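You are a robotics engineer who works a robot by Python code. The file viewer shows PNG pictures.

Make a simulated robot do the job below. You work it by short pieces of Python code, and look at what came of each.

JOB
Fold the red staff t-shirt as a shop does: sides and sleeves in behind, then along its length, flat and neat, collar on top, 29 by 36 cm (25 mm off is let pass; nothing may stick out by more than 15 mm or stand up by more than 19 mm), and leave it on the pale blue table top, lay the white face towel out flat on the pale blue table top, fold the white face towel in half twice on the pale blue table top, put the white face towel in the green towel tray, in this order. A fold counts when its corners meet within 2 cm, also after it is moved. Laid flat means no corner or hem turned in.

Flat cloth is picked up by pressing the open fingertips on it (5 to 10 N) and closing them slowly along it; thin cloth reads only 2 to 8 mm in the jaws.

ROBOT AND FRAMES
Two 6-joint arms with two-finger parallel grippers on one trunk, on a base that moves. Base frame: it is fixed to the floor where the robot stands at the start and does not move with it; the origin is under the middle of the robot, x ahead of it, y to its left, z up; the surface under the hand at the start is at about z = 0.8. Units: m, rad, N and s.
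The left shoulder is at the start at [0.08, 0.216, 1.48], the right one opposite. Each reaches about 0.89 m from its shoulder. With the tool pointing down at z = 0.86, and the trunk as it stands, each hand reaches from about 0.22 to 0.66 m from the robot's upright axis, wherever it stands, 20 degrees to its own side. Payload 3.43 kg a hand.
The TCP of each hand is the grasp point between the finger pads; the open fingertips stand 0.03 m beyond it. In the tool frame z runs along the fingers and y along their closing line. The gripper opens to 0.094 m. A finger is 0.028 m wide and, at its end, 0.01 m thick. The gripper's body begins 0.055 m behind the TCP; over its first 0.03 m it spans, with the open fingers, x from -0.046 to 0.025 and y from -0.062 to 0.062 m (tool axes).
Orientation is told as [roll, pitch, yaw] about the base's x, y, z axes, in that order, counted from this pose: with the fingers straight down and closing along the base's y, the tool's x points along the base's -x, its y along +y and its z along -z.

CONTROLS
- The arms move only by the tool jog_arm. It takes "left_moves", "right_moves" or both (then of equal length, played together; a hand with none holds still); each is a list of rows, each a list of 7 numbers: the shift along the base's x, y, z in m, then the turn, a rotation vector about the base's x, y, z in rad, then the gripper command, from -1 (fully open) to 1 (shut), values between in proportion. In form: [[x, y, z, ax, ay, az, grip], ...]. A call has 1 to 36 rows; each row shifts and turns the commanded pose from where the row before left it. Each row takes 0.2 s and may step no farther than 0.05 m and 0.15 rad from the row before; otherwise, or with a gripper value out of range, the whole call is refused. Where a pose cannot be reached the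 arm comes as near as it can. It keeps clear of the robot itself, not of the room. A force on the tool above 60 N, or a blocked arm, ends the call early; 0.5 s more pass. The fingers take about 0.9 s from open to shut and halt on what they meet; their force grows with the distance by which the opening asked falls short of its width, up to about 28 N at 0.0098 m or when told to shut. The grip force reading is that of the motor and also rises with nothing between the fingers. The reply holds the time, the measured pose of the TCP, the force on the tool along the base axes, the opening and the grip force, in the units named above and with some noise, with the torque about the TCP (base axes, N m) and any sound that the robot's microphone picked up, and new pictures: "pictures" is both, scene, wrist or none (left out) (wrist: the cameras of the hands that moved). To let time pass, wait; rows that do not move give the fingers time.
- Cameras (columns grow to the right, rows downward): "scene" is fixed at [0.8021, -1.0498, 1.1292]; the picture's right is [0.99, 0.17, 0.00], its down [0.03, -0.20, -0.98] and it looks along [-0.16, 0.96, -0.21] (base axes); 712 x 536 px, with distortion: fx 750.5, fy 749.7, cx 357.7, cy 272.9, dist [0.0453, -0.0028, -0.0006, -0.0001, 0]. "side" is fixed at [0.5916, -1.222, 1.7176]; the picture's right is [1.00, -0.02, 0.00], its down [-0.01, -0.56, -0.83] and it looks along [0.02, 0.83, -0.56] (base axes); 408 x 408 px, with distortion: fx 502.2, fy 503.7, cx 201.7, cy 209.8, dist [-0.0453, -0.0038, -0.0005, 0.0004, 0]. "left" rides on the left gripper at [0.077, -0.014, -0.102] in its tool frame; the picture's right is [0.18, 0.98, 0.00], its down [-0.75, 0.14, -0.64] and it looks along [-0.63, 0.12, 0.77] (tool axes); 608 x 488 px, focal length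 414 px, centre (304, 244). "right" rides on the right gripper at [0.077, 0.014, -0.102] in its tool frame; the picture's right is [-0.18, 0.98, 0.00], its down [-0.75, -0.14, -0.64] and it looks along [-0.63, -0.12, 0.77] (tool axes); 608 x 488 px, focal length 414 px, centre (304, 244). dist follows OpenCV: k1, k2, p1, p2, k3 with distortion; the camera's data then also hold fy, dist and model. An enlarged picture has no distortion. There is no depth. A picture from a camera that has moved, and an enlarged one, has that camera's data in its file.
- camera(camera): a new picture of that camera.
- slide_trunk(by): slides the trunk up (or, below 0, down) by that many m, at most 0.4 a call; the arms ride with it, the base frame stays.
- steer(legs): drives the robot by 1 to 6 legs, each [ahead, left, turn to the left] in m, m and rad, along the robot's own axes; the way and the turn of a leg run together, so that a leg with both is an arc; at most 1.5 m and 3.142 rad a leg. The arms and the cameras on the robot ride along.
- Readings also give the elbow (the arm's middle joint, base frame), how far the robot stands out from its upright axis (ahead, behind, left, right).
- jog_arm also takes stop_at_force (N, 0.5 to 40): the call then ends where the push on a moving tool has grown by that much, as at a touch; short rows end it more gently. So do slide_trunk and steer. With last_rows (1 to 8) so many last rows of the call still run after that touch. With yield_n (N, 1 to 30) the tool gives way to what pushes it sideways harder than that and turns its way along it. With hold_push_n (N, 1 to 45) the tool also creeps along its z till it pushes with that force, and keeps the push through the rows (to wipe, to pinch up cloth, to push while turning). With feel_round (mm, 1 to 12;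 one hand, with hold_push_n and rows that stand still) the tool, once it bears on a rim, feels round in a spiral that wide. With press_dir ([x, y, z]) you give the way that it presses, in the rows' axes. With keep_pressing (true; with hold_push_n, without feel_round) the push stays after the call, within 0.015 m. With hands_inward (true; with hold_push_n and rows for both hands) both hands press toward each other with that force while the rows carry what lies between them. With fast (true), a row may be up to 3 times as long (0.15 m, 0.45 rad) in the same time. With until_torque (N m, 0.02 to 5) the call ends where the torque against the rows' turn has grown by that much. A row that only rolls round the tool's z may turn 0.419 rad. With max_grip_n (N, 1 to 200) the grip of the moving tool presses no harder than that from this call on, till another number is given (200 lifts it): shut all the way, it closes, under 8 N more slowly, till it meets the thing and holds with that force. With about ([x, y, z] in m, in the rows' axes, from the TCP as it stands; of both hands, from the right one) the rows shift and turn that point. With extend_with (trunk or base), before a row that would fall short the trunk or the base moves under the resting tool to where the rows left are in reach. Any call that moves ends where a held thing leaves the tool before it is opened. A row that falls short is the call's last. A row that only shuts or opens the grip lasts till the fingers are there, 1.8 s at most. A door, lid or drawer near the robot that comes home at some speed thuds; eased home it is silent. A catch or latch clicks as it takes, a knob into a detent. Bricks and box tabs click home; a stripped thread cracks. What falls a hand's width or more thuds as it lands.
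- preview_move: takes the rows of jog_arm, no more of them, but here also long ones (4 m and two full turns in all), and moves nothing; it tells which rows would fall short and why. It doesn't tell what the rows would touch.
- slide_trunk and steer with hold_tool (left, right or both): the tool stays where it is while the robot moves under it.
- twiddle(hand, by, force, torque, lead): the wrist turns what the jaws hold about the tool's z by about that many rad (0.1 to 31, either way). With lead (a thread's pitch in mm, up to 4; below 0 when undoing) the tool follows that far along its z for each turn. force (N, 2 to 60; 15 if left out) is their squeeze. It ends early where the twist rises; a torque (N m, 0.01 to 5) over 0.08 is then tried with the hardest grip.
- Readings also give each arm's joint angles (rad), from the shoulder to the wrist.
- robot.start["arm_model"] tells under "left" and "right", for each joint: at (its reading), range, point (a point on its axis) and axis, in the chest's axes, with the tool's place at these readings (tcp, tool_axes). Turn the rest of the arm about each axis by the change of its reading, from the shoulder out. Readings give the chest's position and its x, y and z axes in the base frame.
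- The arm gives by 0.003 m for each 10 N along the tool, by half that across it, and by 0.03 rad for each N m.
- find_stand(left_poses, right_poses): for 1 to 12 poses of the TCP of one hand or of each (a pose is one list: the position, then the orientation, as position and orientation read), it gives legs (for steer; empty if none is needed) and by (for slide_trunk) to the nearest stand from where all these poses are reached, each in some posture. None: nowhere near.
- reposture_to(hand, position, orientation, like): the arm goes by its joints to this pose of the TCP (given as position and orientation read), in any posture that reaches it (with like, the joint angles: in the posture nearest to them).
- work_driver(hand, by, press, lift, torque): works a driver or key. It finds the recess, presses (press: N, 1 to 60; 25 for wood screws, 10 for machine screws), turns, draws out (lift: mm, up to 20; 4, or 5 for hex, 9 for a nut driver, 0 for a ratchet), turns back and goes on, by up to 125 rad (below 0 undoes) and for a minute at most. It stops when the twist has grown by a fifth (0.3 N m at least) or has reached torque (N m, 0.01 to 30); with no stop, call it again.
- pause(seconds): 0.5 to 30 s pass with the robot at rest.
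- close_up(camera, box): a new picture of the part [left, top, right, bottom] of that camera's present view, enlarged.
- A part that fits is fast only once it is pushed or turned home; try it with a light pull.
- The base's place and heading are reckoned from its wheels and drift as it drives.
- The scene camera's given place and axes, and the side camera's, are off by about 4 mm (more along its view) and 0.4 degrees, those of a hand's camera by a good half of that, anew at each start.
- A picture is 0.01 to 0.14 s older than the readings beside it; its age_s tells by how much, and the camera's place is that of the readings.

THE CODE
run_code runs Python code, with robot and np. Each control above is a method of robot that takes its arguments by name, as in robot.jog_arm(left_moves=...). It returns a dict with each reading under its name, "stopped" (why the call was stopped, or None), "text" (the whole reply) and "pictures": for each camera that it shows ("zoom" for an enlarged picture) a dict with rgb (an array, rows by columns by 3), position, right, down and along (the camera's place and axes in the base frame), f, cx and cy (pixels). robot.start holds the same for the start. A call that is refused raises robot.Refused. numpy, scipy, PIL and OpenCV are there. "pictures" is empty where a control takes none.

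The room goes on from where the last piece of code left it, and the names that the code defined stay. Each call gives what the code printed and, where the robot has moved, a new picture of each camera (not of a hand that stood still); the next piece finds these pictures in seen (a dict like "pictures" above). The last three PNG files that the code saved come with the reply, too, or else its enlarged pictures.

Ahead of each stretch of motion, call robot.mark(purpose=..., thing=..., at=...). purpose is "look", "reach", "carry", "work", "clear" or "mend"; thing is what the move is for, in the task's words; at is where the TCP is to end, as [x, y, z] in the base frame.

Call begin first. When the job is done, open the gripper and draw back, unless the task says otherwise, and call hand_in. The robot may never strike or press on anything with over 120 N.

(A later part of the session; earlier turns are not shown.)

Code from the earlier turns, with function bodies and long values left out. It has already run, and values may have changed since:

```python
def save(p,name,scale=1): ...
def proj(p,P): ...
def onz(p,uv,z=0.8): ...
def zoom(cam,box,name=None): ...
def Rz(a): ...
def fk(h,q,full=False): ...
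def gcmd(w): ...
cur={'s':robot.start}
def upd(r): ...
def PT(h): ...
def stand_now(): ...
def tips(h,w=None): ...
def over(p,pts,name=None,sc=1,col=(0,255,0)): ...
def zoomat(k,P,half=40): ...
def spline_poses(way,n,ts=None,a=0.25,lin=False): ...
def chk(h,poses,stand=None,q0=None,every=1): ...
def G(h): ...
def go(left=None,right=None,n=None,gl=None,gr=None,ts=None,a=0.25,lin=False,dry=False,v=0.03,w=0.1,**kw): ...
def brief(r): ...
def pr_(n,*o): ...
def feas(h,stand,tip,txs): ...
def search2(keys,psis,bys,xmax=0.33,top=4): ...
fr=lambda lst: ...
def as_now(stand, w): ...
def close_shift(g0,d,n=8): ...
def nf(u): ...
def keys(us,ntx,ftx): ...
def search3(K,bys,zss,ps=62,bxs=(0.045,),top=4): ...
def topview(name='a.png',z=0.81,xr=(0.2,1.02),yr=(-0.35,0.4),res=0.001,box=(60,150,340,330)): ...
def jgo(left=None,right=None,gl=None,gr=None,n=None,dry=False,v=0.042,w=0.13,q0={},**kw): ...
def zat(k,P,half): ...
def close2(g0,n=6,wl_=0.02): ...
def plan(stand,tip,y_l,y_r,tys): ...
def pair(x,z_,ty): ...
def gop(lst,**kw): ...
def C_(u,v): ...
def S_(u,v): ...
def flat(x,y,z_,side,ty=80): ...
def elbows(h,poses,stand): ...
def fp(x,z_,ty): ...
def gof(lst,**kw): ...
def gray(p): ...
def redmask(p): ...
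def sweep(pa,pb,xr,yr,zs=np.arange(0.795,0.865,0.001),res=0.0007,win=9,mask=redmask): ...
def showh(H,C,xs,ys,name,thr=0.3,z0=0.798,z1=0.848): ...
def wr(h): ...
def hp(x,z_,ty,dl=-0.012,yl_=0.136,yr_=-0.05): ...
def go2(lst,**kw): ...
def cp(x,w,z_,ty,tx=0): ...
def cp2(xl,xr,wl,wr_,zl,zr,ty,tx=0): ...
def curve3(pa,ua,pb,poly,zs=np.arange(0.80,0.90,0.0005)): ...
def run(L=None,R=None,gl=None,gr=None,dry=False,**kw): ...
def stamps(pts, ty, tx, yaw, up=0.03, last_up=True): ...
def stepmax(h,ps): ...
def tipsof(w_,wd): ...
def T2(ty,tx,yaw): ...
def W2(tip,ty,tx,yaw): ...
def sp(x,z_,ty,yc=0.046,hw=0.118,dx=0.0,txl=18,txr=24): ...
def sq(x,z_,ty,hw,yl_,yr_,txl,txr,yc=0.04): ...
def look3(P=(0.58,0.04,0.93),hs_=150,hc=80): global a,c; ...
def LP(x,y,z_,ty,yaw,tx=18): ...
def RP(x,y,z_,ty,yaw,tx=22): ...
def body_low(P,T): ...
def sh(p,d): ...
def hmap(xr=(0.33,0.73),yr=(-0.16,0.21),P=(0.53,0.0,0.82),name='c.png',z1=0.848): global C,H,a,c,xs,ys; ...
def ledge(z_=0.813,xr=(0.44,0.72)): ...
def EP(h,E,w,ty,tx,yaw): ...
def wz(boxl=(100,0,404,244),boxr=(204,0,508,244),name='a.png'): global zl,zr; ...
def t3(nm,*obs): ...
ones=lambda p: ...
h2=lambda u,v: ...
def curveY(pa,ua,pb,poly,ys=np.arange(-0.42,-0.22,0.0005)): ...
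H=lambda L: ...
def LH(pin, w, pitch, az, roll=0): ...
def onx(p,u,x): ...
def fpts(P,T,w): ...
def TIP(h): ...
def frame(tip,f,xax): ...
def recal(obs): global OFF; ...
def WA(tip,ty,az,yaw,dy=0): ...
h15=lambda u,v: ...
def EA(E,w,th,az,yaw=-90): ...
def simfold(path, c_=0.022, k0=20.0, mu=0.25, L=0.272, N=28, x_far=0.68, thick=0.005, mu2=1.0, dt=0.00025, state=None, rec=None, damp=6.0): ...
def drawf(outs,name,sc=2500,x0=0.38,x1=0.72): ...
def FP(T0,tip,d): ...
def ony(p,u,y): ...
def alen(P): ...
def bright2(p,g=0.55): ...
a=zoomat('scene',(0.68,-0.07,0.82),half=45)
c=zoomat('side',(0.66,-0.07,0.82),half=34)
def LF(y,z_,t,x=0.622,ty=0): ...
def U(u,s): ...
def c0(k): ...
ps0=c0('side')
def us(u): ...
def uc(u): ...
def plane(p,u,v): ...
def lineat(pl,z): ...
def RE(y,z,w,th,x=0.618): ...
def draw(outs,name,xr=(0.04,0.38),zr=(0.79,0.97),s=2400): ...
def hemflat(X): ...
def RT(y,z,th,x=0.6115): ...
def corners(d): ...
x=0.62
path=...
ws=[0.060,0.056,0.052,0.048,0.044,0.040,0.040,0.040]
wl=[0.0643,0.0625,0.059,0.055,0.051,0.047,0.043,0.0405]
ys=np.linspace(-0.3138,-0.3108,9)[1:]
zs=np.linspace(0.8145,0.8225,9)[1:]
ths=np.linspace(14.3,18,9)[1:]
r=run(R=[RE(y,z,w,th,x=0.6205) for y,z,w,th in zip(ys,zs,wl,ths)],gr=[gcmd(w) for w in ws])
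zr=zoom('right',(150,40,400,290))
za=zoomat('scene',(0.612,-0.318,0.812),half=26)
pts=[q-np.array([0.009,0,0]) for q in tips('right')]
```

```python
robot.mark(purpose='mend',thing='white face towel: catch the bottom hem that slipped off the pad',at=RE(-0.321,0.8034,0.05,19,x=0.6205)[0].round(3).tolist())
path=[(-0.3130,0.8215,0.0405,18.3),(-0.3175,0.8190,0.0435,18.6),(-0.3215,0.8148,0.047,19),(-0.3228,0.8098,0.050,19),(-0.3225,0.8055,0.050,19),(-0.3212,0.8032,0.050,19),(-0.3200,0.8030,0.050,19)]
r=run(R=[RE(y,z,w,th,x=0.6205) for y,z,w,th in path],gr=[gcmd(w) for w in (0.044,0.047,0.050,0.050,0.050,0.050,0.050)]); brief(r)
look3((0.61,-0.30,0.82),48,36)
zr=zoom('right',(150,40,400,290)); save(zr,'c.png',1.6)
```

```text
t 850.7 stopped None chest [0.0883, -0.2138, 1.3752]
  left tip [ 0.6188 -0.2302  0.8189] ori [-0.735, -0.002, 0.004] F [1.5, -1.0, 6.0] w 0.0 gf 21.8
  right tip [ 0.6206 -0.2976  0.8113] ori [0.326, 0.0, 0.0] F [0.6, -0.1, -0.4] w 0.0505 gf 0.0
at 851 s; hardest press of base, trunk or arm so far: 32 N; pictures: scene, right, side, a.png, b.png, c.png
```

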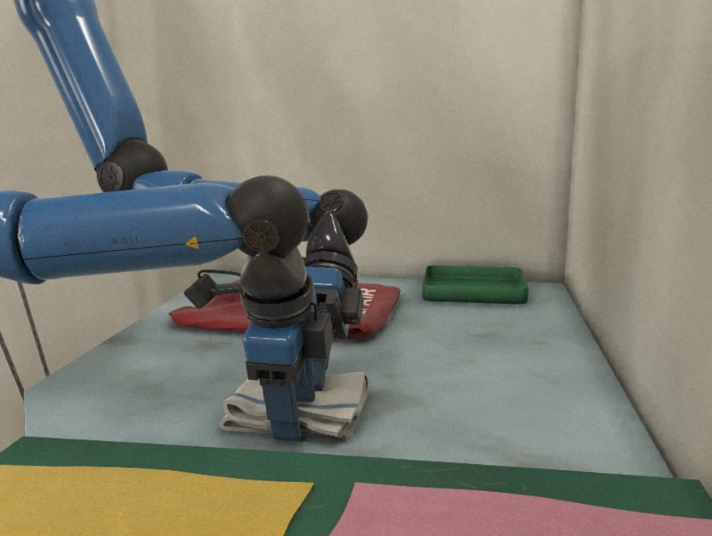

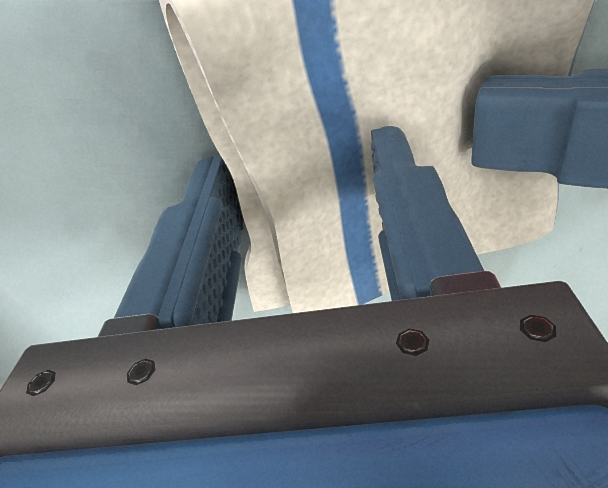

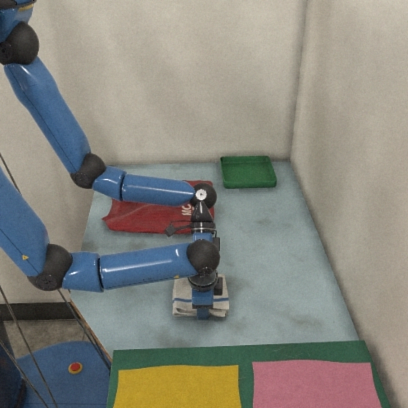

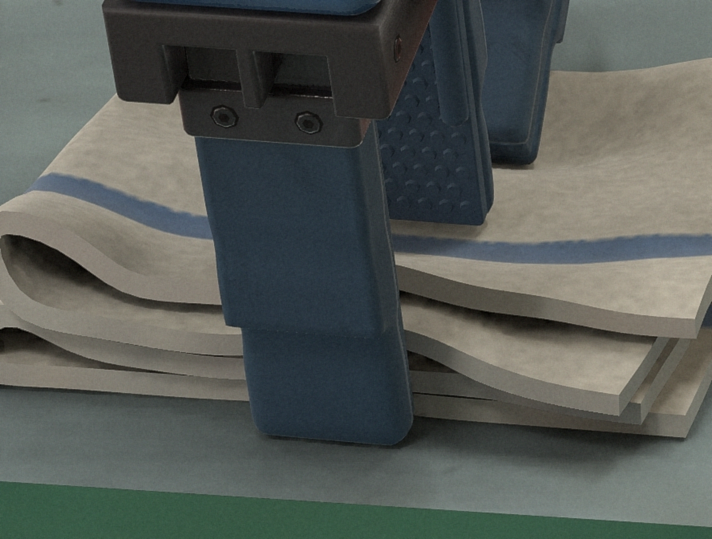

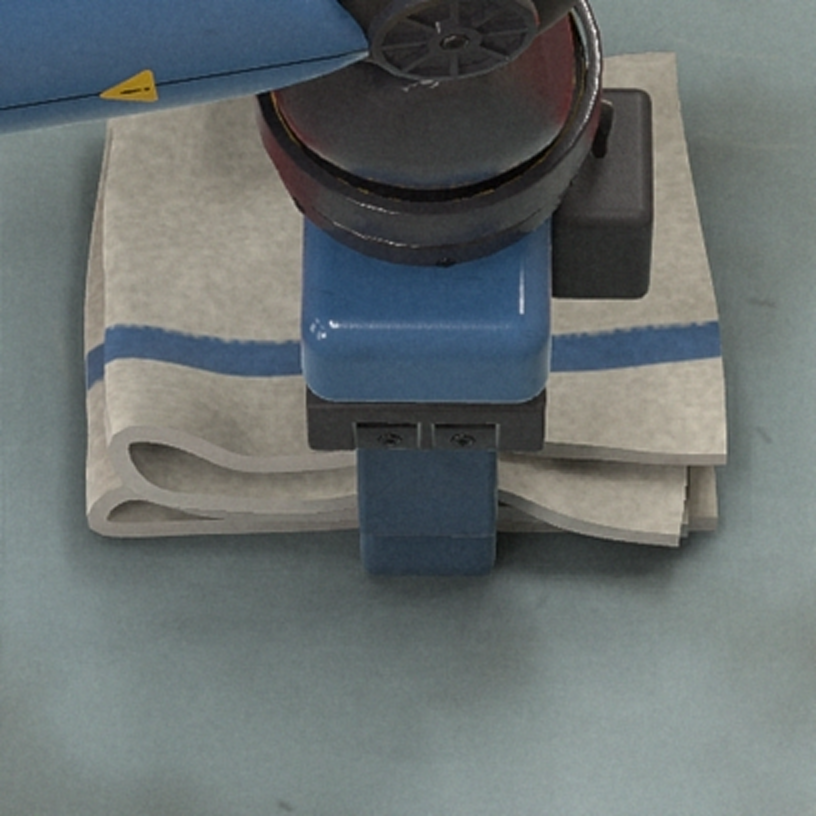

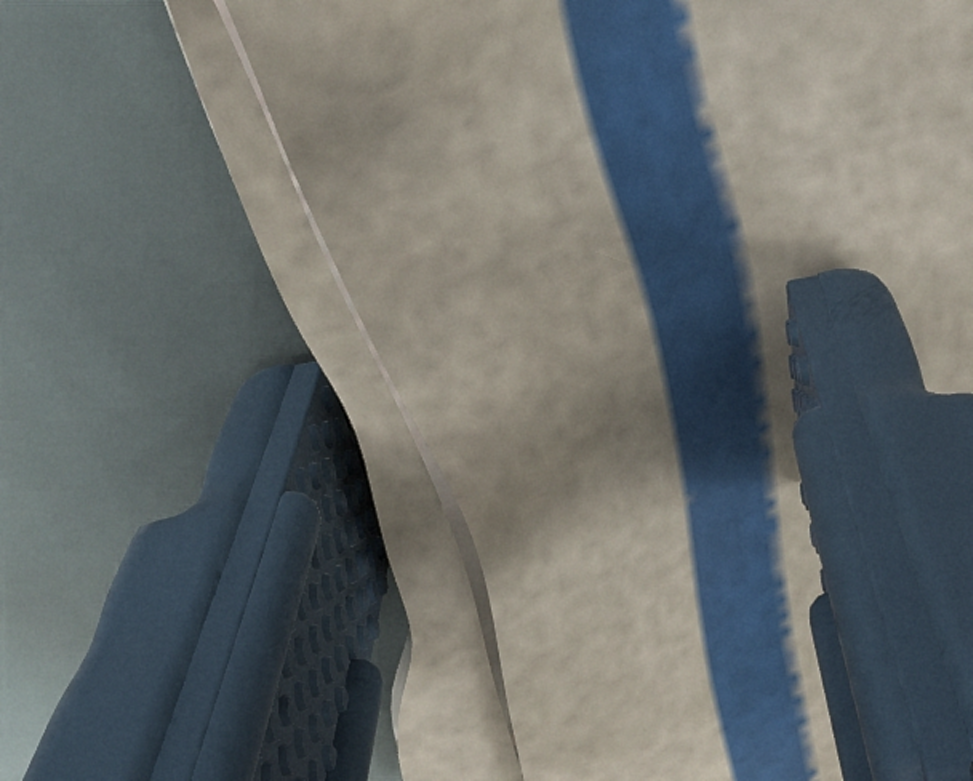

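```python
x=0.6205
path=[(-0.3240,0.8036,0.054,18.5),(-0.3262,0.8030,0.058,17),(-0.3262,0.8020,0.0605,14.5),(-0.3250,0.8015,0.0605,13.5),(-0.3228,0.8015,0.0605,13.5),(-0.3205,0.8016,0.0605,13.5),(-0.3193,0.8030,0.0605,14),(-0.3183,0.8058,0.0605,16),(-0.3172,0.8090,0.0605,19),(-0.3162,0.8118,0.0605,22),(-0.3156,0.8130,0.0605,24)]
r=run(R=[RE(y,z,w,th,x=x) for y,z,w,th in path],gr=[gcmd(0.056)]+[gcmd(0.0605)]*10); brief(r)
look3((0.61,-0.30,0.82),48,36)
za=zoomat('scene',(0.617,-0.315,0.816),half=24)
pts=[q-np.array([0.009,0,0]) for q in tips('right')]
print(np.array(pts).round(4)[:4])
save(over(dict(za,rgb=bright2(za,0.6)),pts,sc=1.3),'c.png')
```

```text
t 853.1 stopped None chest [0.0885, -0.2137, 1.3752]
  left tip [ 0.6189 -0.23    0.8188] ori [-0.735, 0.0, 0.004] F [1.2, -1.0, 6.1] w 0.0 gf 21.5
  right tip [ 0.6208 -0.2876  0.8253] ori [0.424, -0.002, 0.0] F [1.1, 2.5, -2.7] w 0.0605 gf 0.0
[[ 0.6253 -0.3151  0.8129]
 [ 0.5983 -0.3151  0.8129]
 [ 0.6253 -0.3242  0.8088]
 [ 0.5983 -0.3242  0.8088]]
at 853 s; hardest press of base, trunk or arm so far: 32 N; pictures: scene, right, side, a.png, b.png, c.png
```

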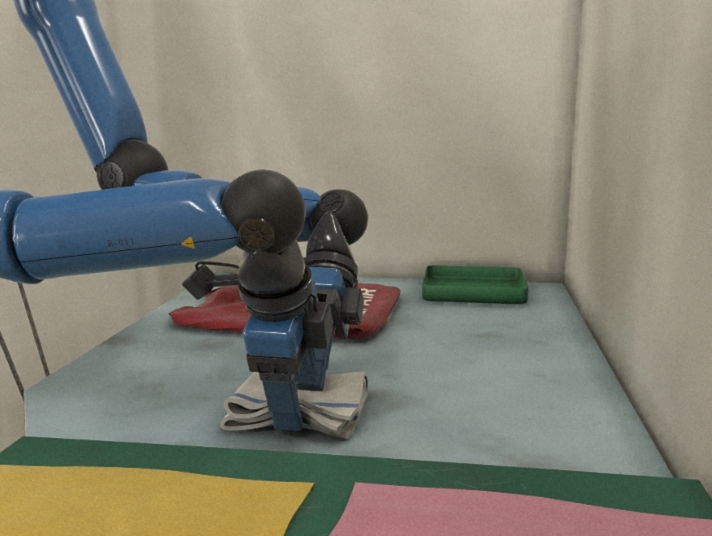

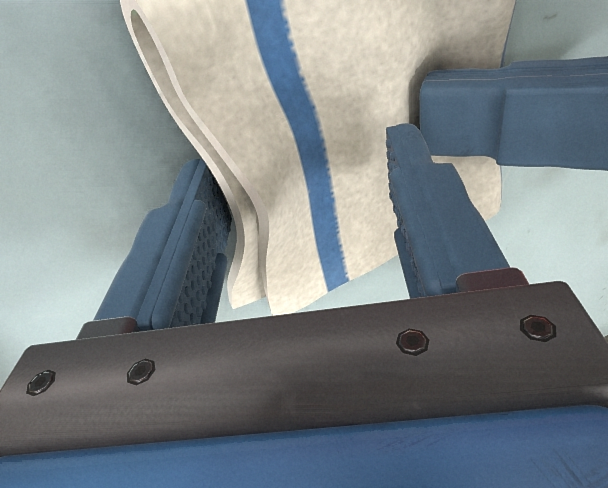

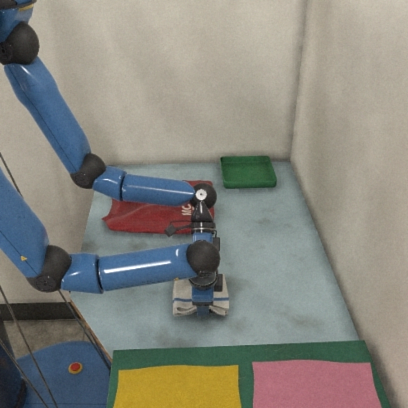

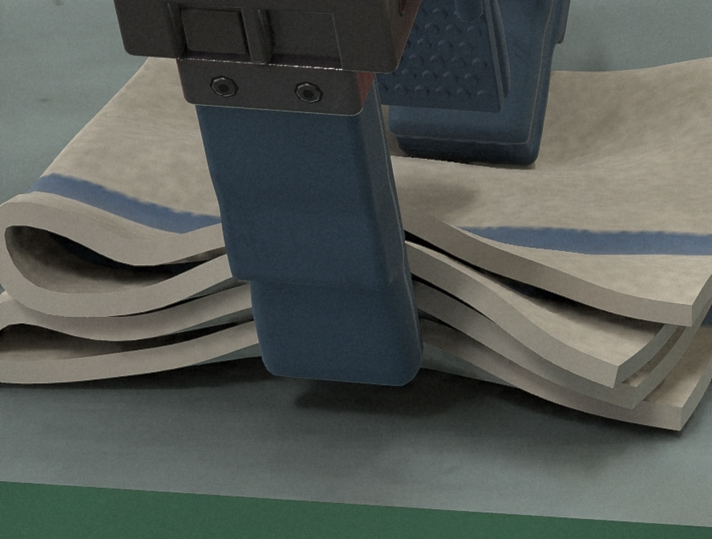

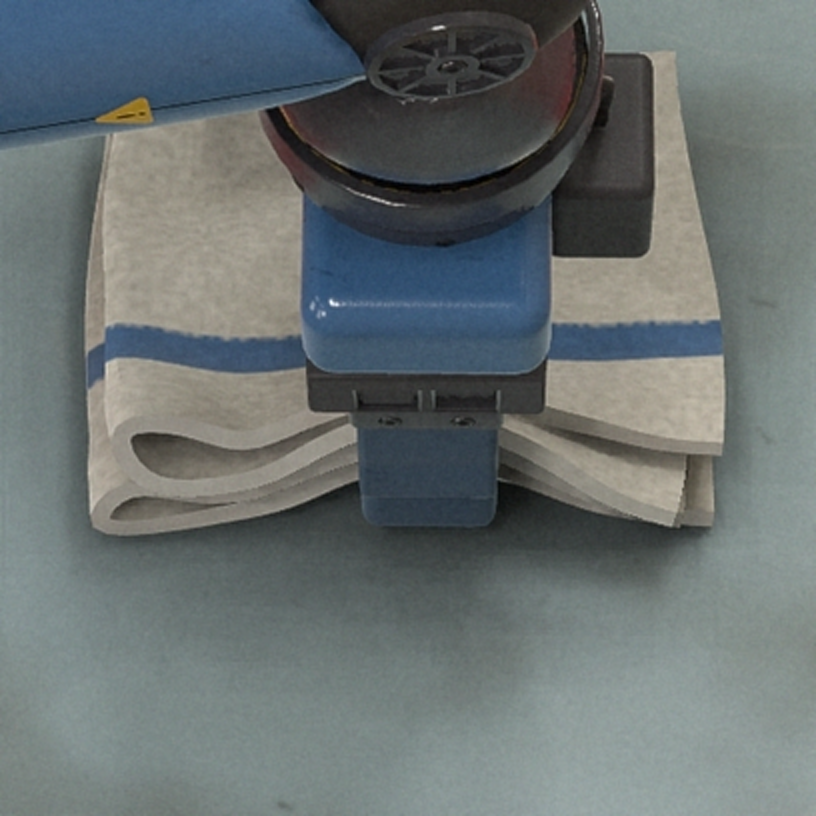

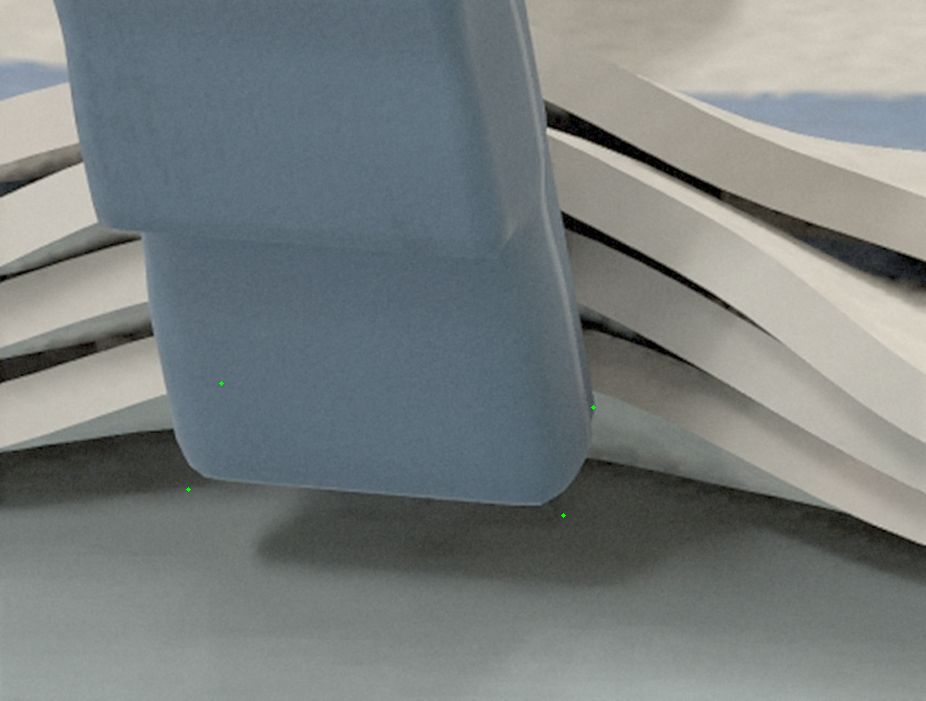

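```python
P0,T0=PT('right')
ws=[0.054,0.048,0.042,0.036,0.030,0.024,0.018,0.012,0.0,0.0,0.0]
f=np.array([0,0,0.08,0.2,0.33,0.46,0.6,0.74,0.88,1,1])
r=run(R=[(P0+np.array([0,-0.0095,-0.0040])*k,T0) for k in f],gr=[gcmd(w) for w in ws]); brief(r)
look3((0.61,-0.29,0.82),52,36)
zr=zoom('right',(170,60,430,320)); save(zr,'c.png',1.5)
```

```text
t 856.6 stopped None chest [0.0884, -0.2134, 1.3752]
  left tip [ 0.6189 -0.23    0.8188] ori [-0.735, -0.002, 0.004] F [1.3, -1.3, 6.1] w 0.0 gf 21.2
  right tip [ 0.6207 -0.2964  0.8209] ori [0.424, 0.005, 0.0] F [1.6, 0.9, 0.2] w 0.0089 gf 28.2
at 857 s; hardest press of base, trunk or arm so far: 32 N; pictures: scene, right, side, a.png, b.png, c.png
```

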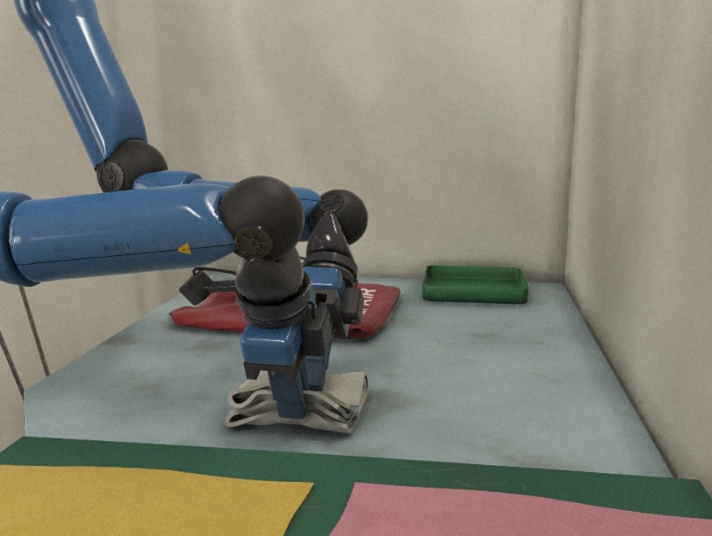

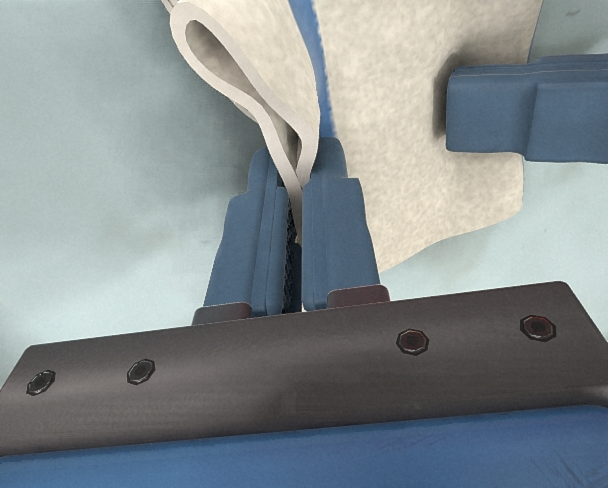

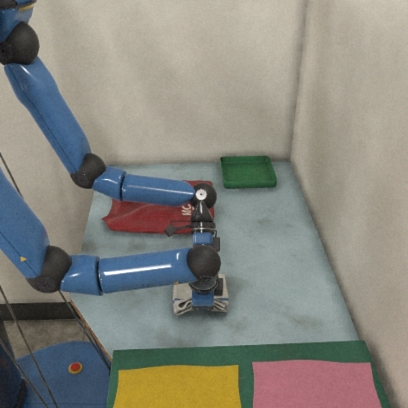

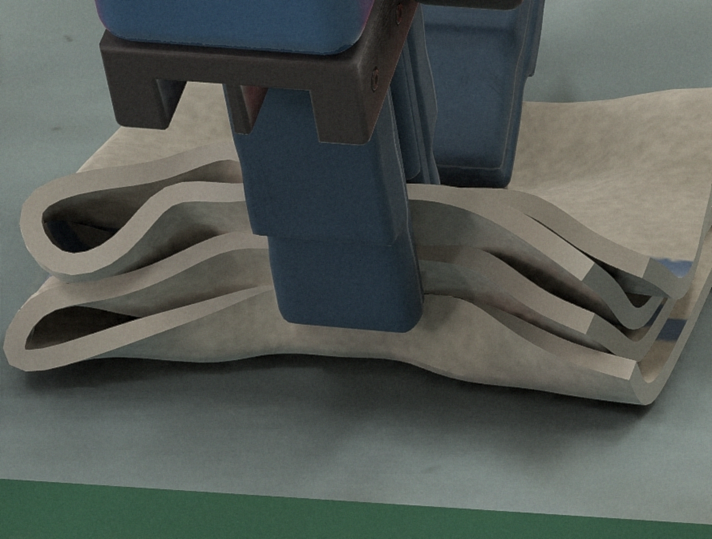

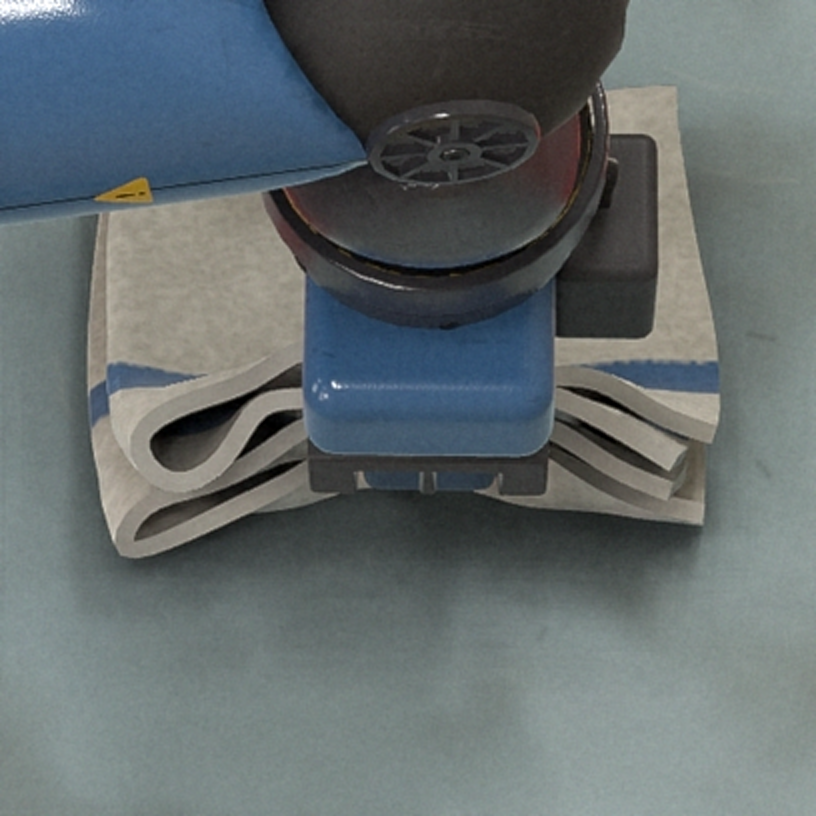

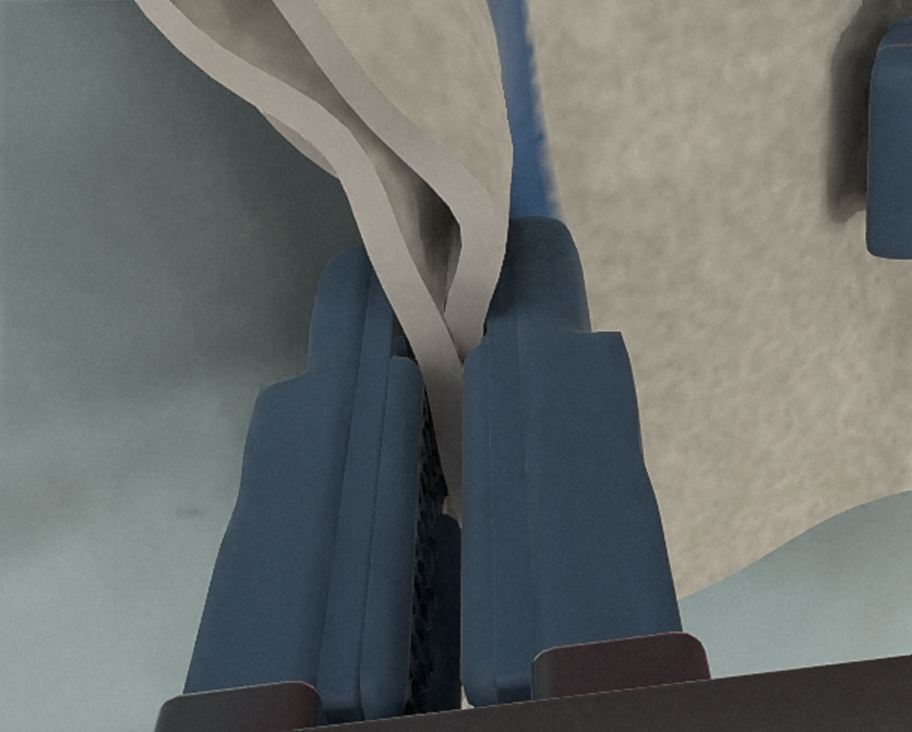

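```python
for u in [(40,855),(150,815),(240,797),(280,800),(403,1000),(385,1120),(330,1220)]:
    q=onz(ps0,us(u),0.17)-np.array([0.0065,-0.002,0]); print(q.round(3),round(np.hypot(*q[:2]),3),round(np.degrees(np.arctan2(q[1],q[0]))))
def TR(y,z,th,x=0.798,az=1.6):
    T=Rz(np.radians(az))@T2(0,th,0); return (np.array([x,y,z])-0.03*T[:,2],T)
lay=[TR(0.37,0.99,24),TR(0.392,0.945,24),TR(0.375,0.90,24),TR(0.35,0.86,20),TR(0.332,0.83,12),TR(0.328,0.825,10),TR(0.31,0.87,10)]
for st_ in [(0.075,0.0,0.7,1.25),(0.075,0.02,0.75,1.25),(0.075,0.03,0.8,1.22),(0.075,0.03,0.9,1.22)]:
    print(st_); o_=chk('right',lay,stand=st_,q0=np.array([0,0.9,0,0.9,0.4,-1.7,-0.5])); print(o_[:,3].round(2))
```

```text
[-0.195  0.288  0.17 ] 0.347 124
[-0.092  0.346  0.17 ] 0.357 105
[0.001 0.372 0.17 ] 0.372 90
[0.045 0.366 0.17 ] 0.369 83
[0.219 0.088 0.17 ] 0.236 22
[ 0.221 -0.052  0.17 ] 0.227 -13
[ 0.188 -0.156  0.17 ] 0.245 -40
(0.075, 0.0, 0.7, 1.25)
right err 0.0036 J1 0.04..0.07 elbow 0.22..0.80 roll 0.14..0.34 wrist -1.67..-1.29 J7 0.58..0.69
[0.8  0.58 0.62 0.6  0.22 0.29 0.68]
(0.075, 0.02, 0.75, 1.25)
right err 0.0001 J1 0.12..0.15 elbow 0.67..1.00 roll 0.14..0.36 wrist -1.78..-1.54 J7 0.59..0.69
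[1.   0.85 0.86 0.84 0.71 0.67 0.9 ]
(0.075, 0.03, 0.8, 1.22)
right err 0.0001 J1 0.19..0.23 elbow 0.91..1.12 roll 0.15..0.37 wrist -1.89..-1.70 J7 0.60..0.72
[1.12 1.01 1.04 1.03 0.94 0.91 1.07]
(0.075, 0.03, 0.9, 1.22)
right err 0.0000 J1 0.31..0.35 elbow 1.06..1.23 roll 0.15..0.39 wrist -1.96..-1.77 J7 0.58..0.72
[1.23 1.14 1.16 1.15 1.08 1.06 1.19]
at 857 s; hardest press of base, trunk or arm so far: 32 N; pictures: none, as the robot has not moved
```

```python
S_now=stand_now(); S_new=(0.075,0.02,0.75,1.375)
def moved(p,s0=S_now,s1=S_new):
    Rr=Rz(s1[2]-s0[2]); b0=np.array([s0[0],s0[1],s0[3]]); b1=np.array([s1[0],s1[1],s1[3]])
    return (Rr@(p[0]-b0)+b1,Rr@p[1])
def RA(tip,th,az):
    T=Rz(np.radians(az))@T2(0,th,0); return (np.array(tip,float)-0.03*T[:,2],T)
Rway=[RA((0.6207,-0.2955,0.826),24.3,0),RA((0.6207,-0.287,0.86),24,0),RA((0.6207,-0.262,0.915),22,0),RA((0.628,-0.255,0.965),20,-6),RA((0.675,-0.29,0.995),20,-40.5)]
Lpark=WA((0.505,-0.165,1.02),38,-25,15)
Lway=[LF(-0.226,0.845,42,x=0.618),LF(-0.195,0.895,38,x=0.606),W2((0.575,-0.165,0.955),12,-26,0),W2((0.535,-0.16,1.0),27,-20,-4),Lpark]
ts=[0,0.1,0.25,0.45,0.65,1]
psR=spline_poses([PT('right')]+Rway,26,ts,0.15); psL=spline_poses([PT('left')]+Lway,26,ts,0.15)
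oR=chk('right',psR); oL=chk('left',psL)
def pts_world(h,q,st): return np.array([Rz(st[2])@p+[st[0],st[1],st[3]] for p in fk(h,q,True)[2]])
print('left after turn\n',pts_world('left',oL[-1,:7],S_new).round(3),moved(Lpark)[0].round(3))
print('right after turn\n',pts_world('right',oR[-1,:7],S_new).round(3),moved(Rway[-1])[0].round(3))
ext=spline_poses([moved(Rway[-1]),TR(0.372,1.09,22)],10)
o_=chk('right',ext,stand=S_new,q0=oR[-1,:7])
go(left=Lway,right=Rway,ts=ts,a=0.15,n=26,dry=True)
```

```text
right err 0.0001 J1 -0.19..-0.06 elbow 1.42..1.79 roll 0.24..0.42 wrist -1.99..-1.65 J7 0.12..0.99
left err 0.0001 J1 -0.49..-0.14 elbow 1.25..2.49 roll -0.02..0.73 wrist -1.83..-1.44 J7 0.11..0.31
left after turn
 [[-0.014  0.232  1.477]
 [-0.014  0.232  1.375]
 [-0.03   0.228  1.268]
 [-0.033  0.227  1.011]
 [ 0.063  0.253  1.055]
 [ 0.213  0.293  1.205]
 [ 0.254  0.305  1.15 ]] [0.334 0.33  1.043]
right after turn
 [[ 0.28  -0.083  1.477]
 [ 0.28  -0.083  1.375]
 [ 0.307 -0.049  1.276]
 [ 0.391  0.058  1.058]
 [ 0.456  0.139  1.088]
 [ 0.564  0.276  1.216]
 [ 0.563  0.3    1.15 ]] [0.562 0.347 1.023]
right err 0.0000 J1 -0.14..0.14 elbow 0.94..1.77 roll 0.24..0.32 wrist -1.92..-1.74 J7 0.68..0.97
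left err 0.0001 J1 -0.49..-0.14 elbow 1.25..2.49 roll -0.02..0.73 wrist -1.83..-1.44 J7 0.11..0.31
right err 0.0001 J1 -0.19..-0.06 elbow 1.42..1.79 roll 0.24..0.42 wrist -1.99..-1.65 J7 0.12..0.99
n 26 every row is in reach
at 857 s; hardest press of base, trunk or arm so far: 32 N; pictures: scene, side
```

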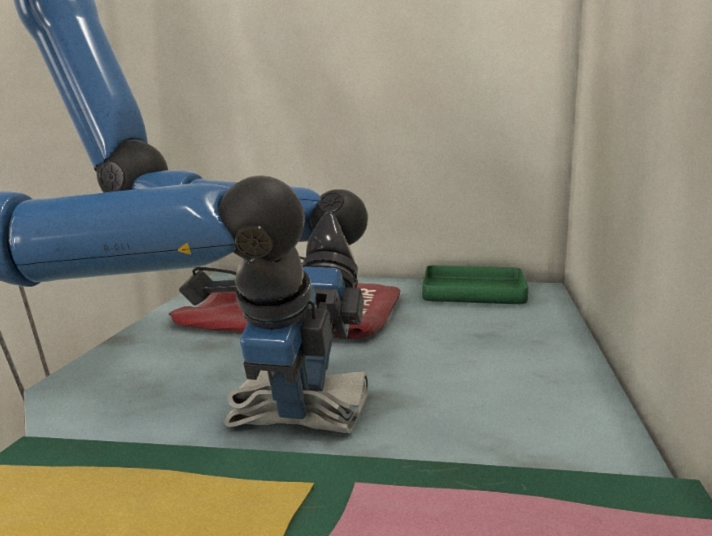

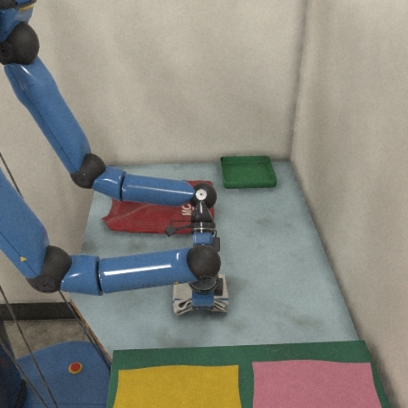

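```python
robot.mark(purpose='carry',thing='white face towel into the green towel tray',at=TR(0.328,0.825,10)[0].round(3).tolist())
r=go(left=Lway[:3]+[W2((0.56,-0.16,0.972),17,-24,-1)],right=Rway[:3]+[RA((0.623,-0.254,0.948),21,-2)],ts=[0,0.2,0.48,0.8,1],a=0.2,n=15); brief(r)
look3((0.61,-0.24,0.89),80,50)
```

```text
t 860.0 stopped None chest [0.089, -0.2136, 1.3752]
  left tip [ 0.5603 -0.1605  0.9668] ori [-0.412, -0.304, -0.019] F [3.1, 1.5, 0.6] w 0.0 gf 21.5
  right tip [ 0.6234 -0.2543  0.9477] ori [0.368, 0.0, -0.028] F [1.6, 1.6, -3.1] w 0.0086 gf 27.4
at 862 s; hardest press of base, trunk or arm so far: 32 N; pictures: scene, right, left, side, a.png, b.png
```

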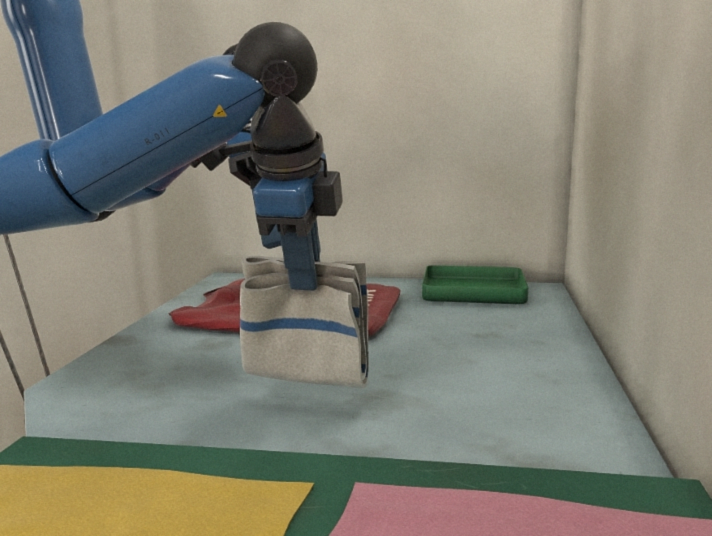

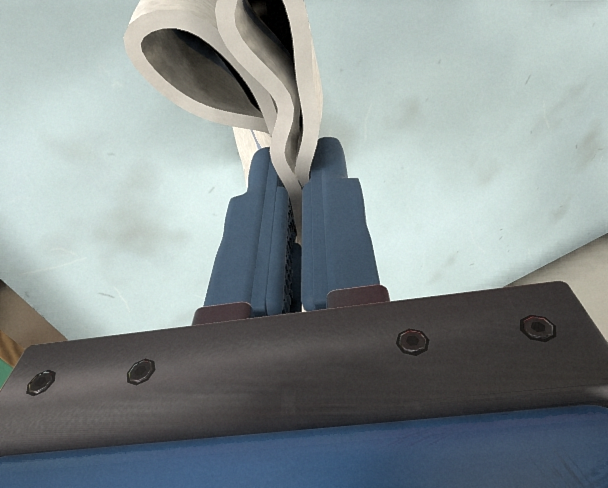

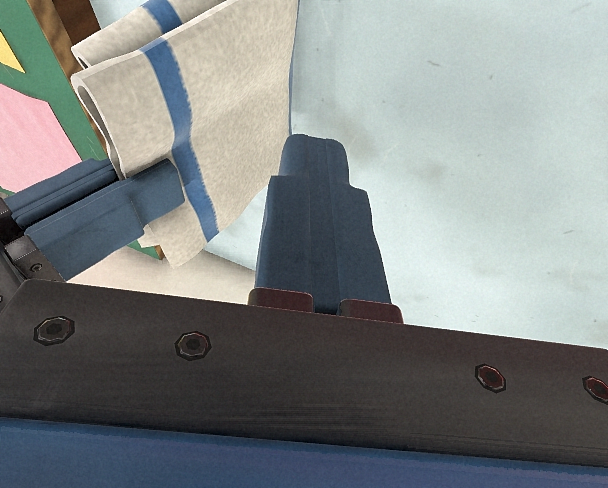

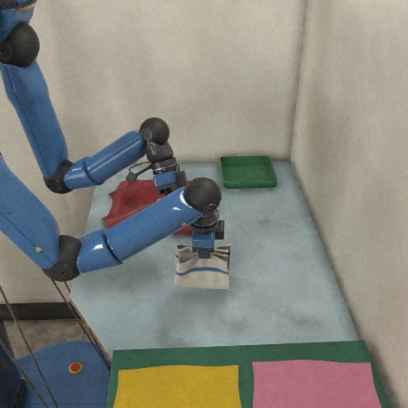

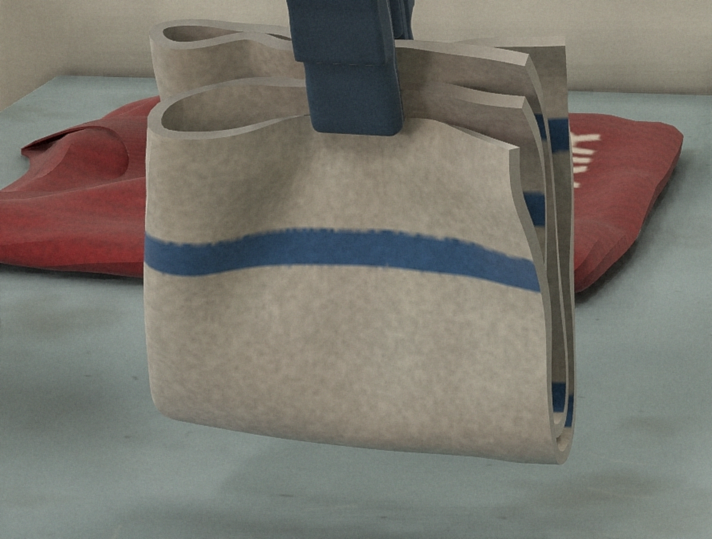

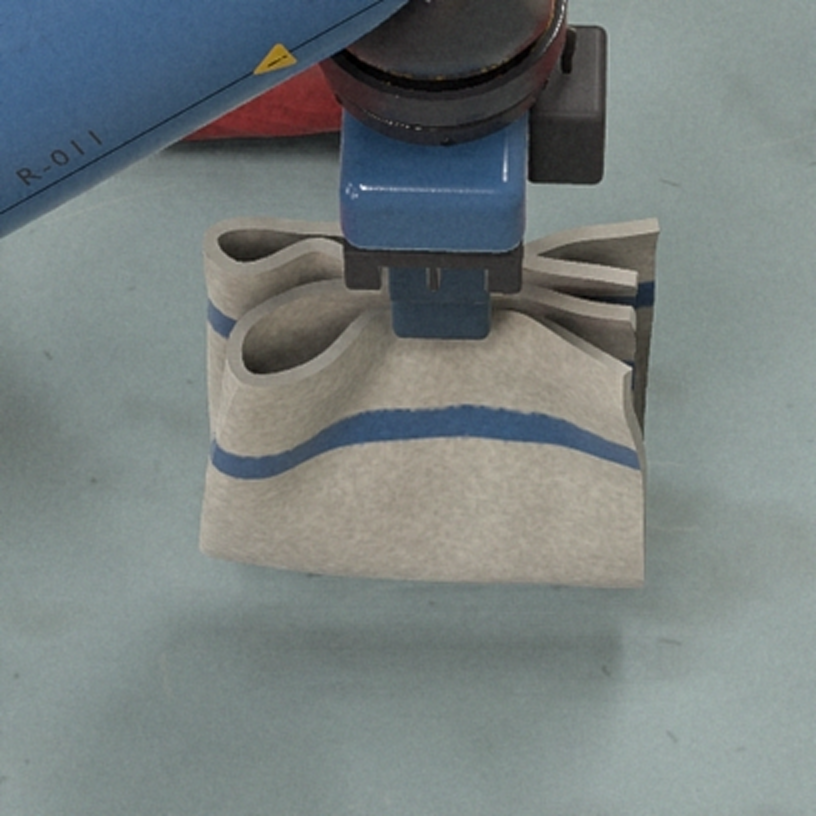

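```python
nb=t3('nose bottom far',(a,(562,463)),(c,U((643,586),2))); nn=t3('nose bottom near',(a,(158,412)),(c,U((203,550),2)))
print('rel',(nb+[0.009,0,0]-TIP('right')).round(3),(nn+[0.009,0,0]-TIP('right')).round(3))
r=go(left=[W2((0.535,-0.16,1.0),27,-20,-4),Lpark],right=[RA((0.642,-0.264,0.977),20,-18),Rway[-1]],n=11,a=0.3); brief(r)
h0=cur['s']['robot x, y, heading']; print(h0)
d=Rz(-h0[2])@np.array([0.074-h0[0],0.02-h0[1],0])
r=upd(robot.steer(legs=[[float(d[0]),float(d[1]),0.0],[0.0,0.0,float(0.75-h0[2])]])); brief(r); print(r['robot x, y, heading'],r['stands out'],r['hardest press of base, trunk or arm so far'])
```

```text
nose bottom far [ 0.6806 -0.2595  0.8349] [1.5 0.7]
nose bottom near [ 0.5425 -0.2465  0.8401] [2.1 1.1]
rel [ 0.066 -0.005 -0.113] [-0.072  0.008 -0.108]
t 864.3 stopped None chest [0.089, -0.2135, 1.3752]
  left tip [ 0.5048 -0.164   1.0118] ori [-0.201, -0.637, -0.108] F [3.0, -0.4, 0.7] w 0.0 gf 21.6
  right tip [ 0.6753 -0.2902  0.9951] ori [0.349, -0.004, -0.71] F [0.2, 0.2, -3.7] w 0.0086 gf 28.2
[0.088, -0.2131, 0.011]
t 868.6 stopped None chest [0.0729, 0.0251, 1.3751]
  left tip [0.3444 0.3438 1.0117] ori [-0.201, -0.637, 0.639] F [0.4, 1.3, 0.7] w 0.0 gf 21.2
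  right tip [0.5547 0.3678 0.9948] ori [0.347, 0.002, 0.035] F [-0.7, 1.1, -2.4] w 0.0086 gf 28.7
[0.0716, 0.0235, 0.76] [0.62, 0.38, 0.38, 0.36] 32 N
at 869 s; hardest press of base, trunk or arm so far: 32 N; pictures: scene, right, left, side
```

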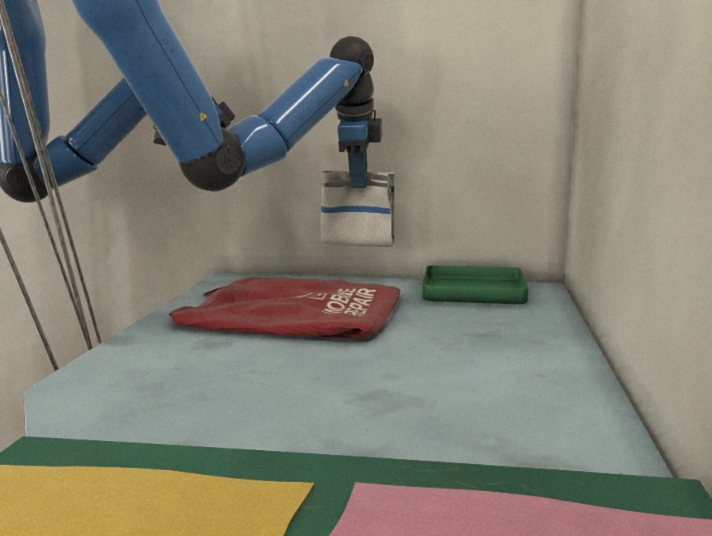

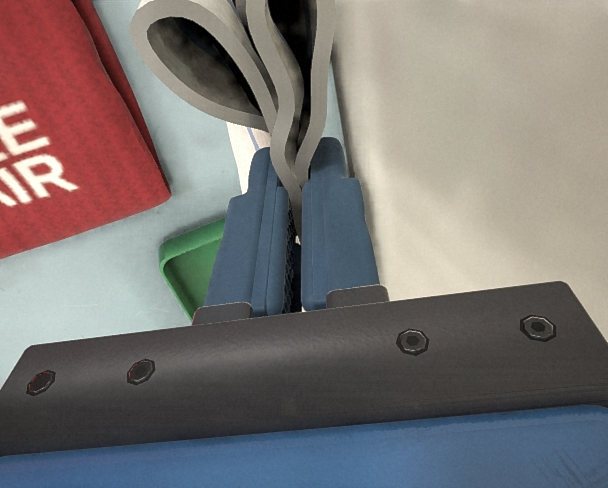

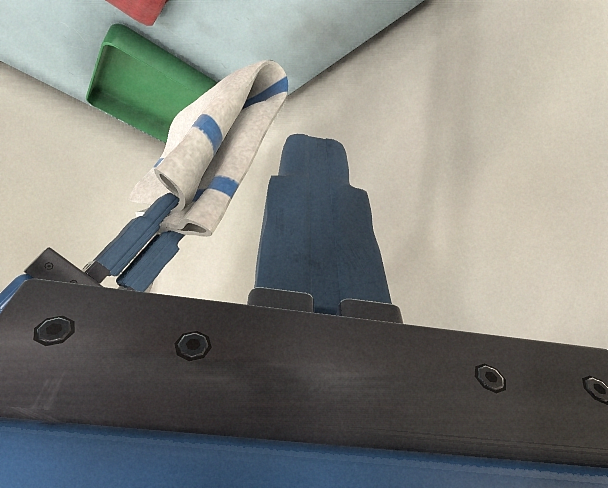

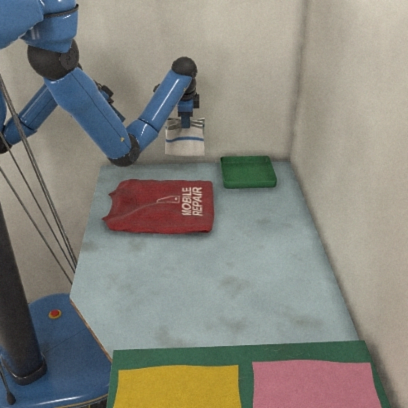

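```python
P=TIP('right')
za=zoomat('scene',P,half=26); zc=zoomat('side',P,half=20)
pts=tips('right')
ia=over(dict(za,rgb=bright2(za,0.6)),pts); ic=over(dict(zc,rgb=bright2(zc,0.6)),pts,sc=za['rgb'].shape[0]/408)
save(np.hstack([ia,ic]),'a.png'); print([ (q.round(4).tolist(),proj(za,q).round(0).tolist(),proj(zc,q).round(0).tolist()) for q in pts[2:4]])
def tray_pts(d=(0,0),yaw=1.6,z=0.828,hx=0.092,hy=0.091,n=30):
    t=np.linspace(-1,1,n); e=np.ones(n)
    Q=np.vstack([np.c_[t*hx,-e*hy],np.c_[t*hx,e*hy],np.c_[-e*hx,t*hy],np.c_[e*hx,t*hy]])
    Q=np.c_[Q,np.zeros(len(Q))]@Rz(np.radians(yaw)).T
    return Q+np.array([0.789+d[0],0.368+d[1],z])
zl=zoom('left',(60,0,260,160)); zr=zoom('right',(130,190,280,340))
save(over(zl,tray_pts(),sc=1.5,col=(255,0,255)),'b.png'); save(over(zr,tray_pts(),sc=1.5,col=(255,0,255)),'c.png')
```

```text
[([0.5686, 0.3548, 0.9899], [425.0, 309.0], [254.0, 241.0]), ([0.5417, 0.3539, 0.99], [276.0, 306.0], [172.0, 243.0])]
at 869 s; hardest press of base, trunk or arm so far: 32 N; pictures: a.png, b.png, c.png
```

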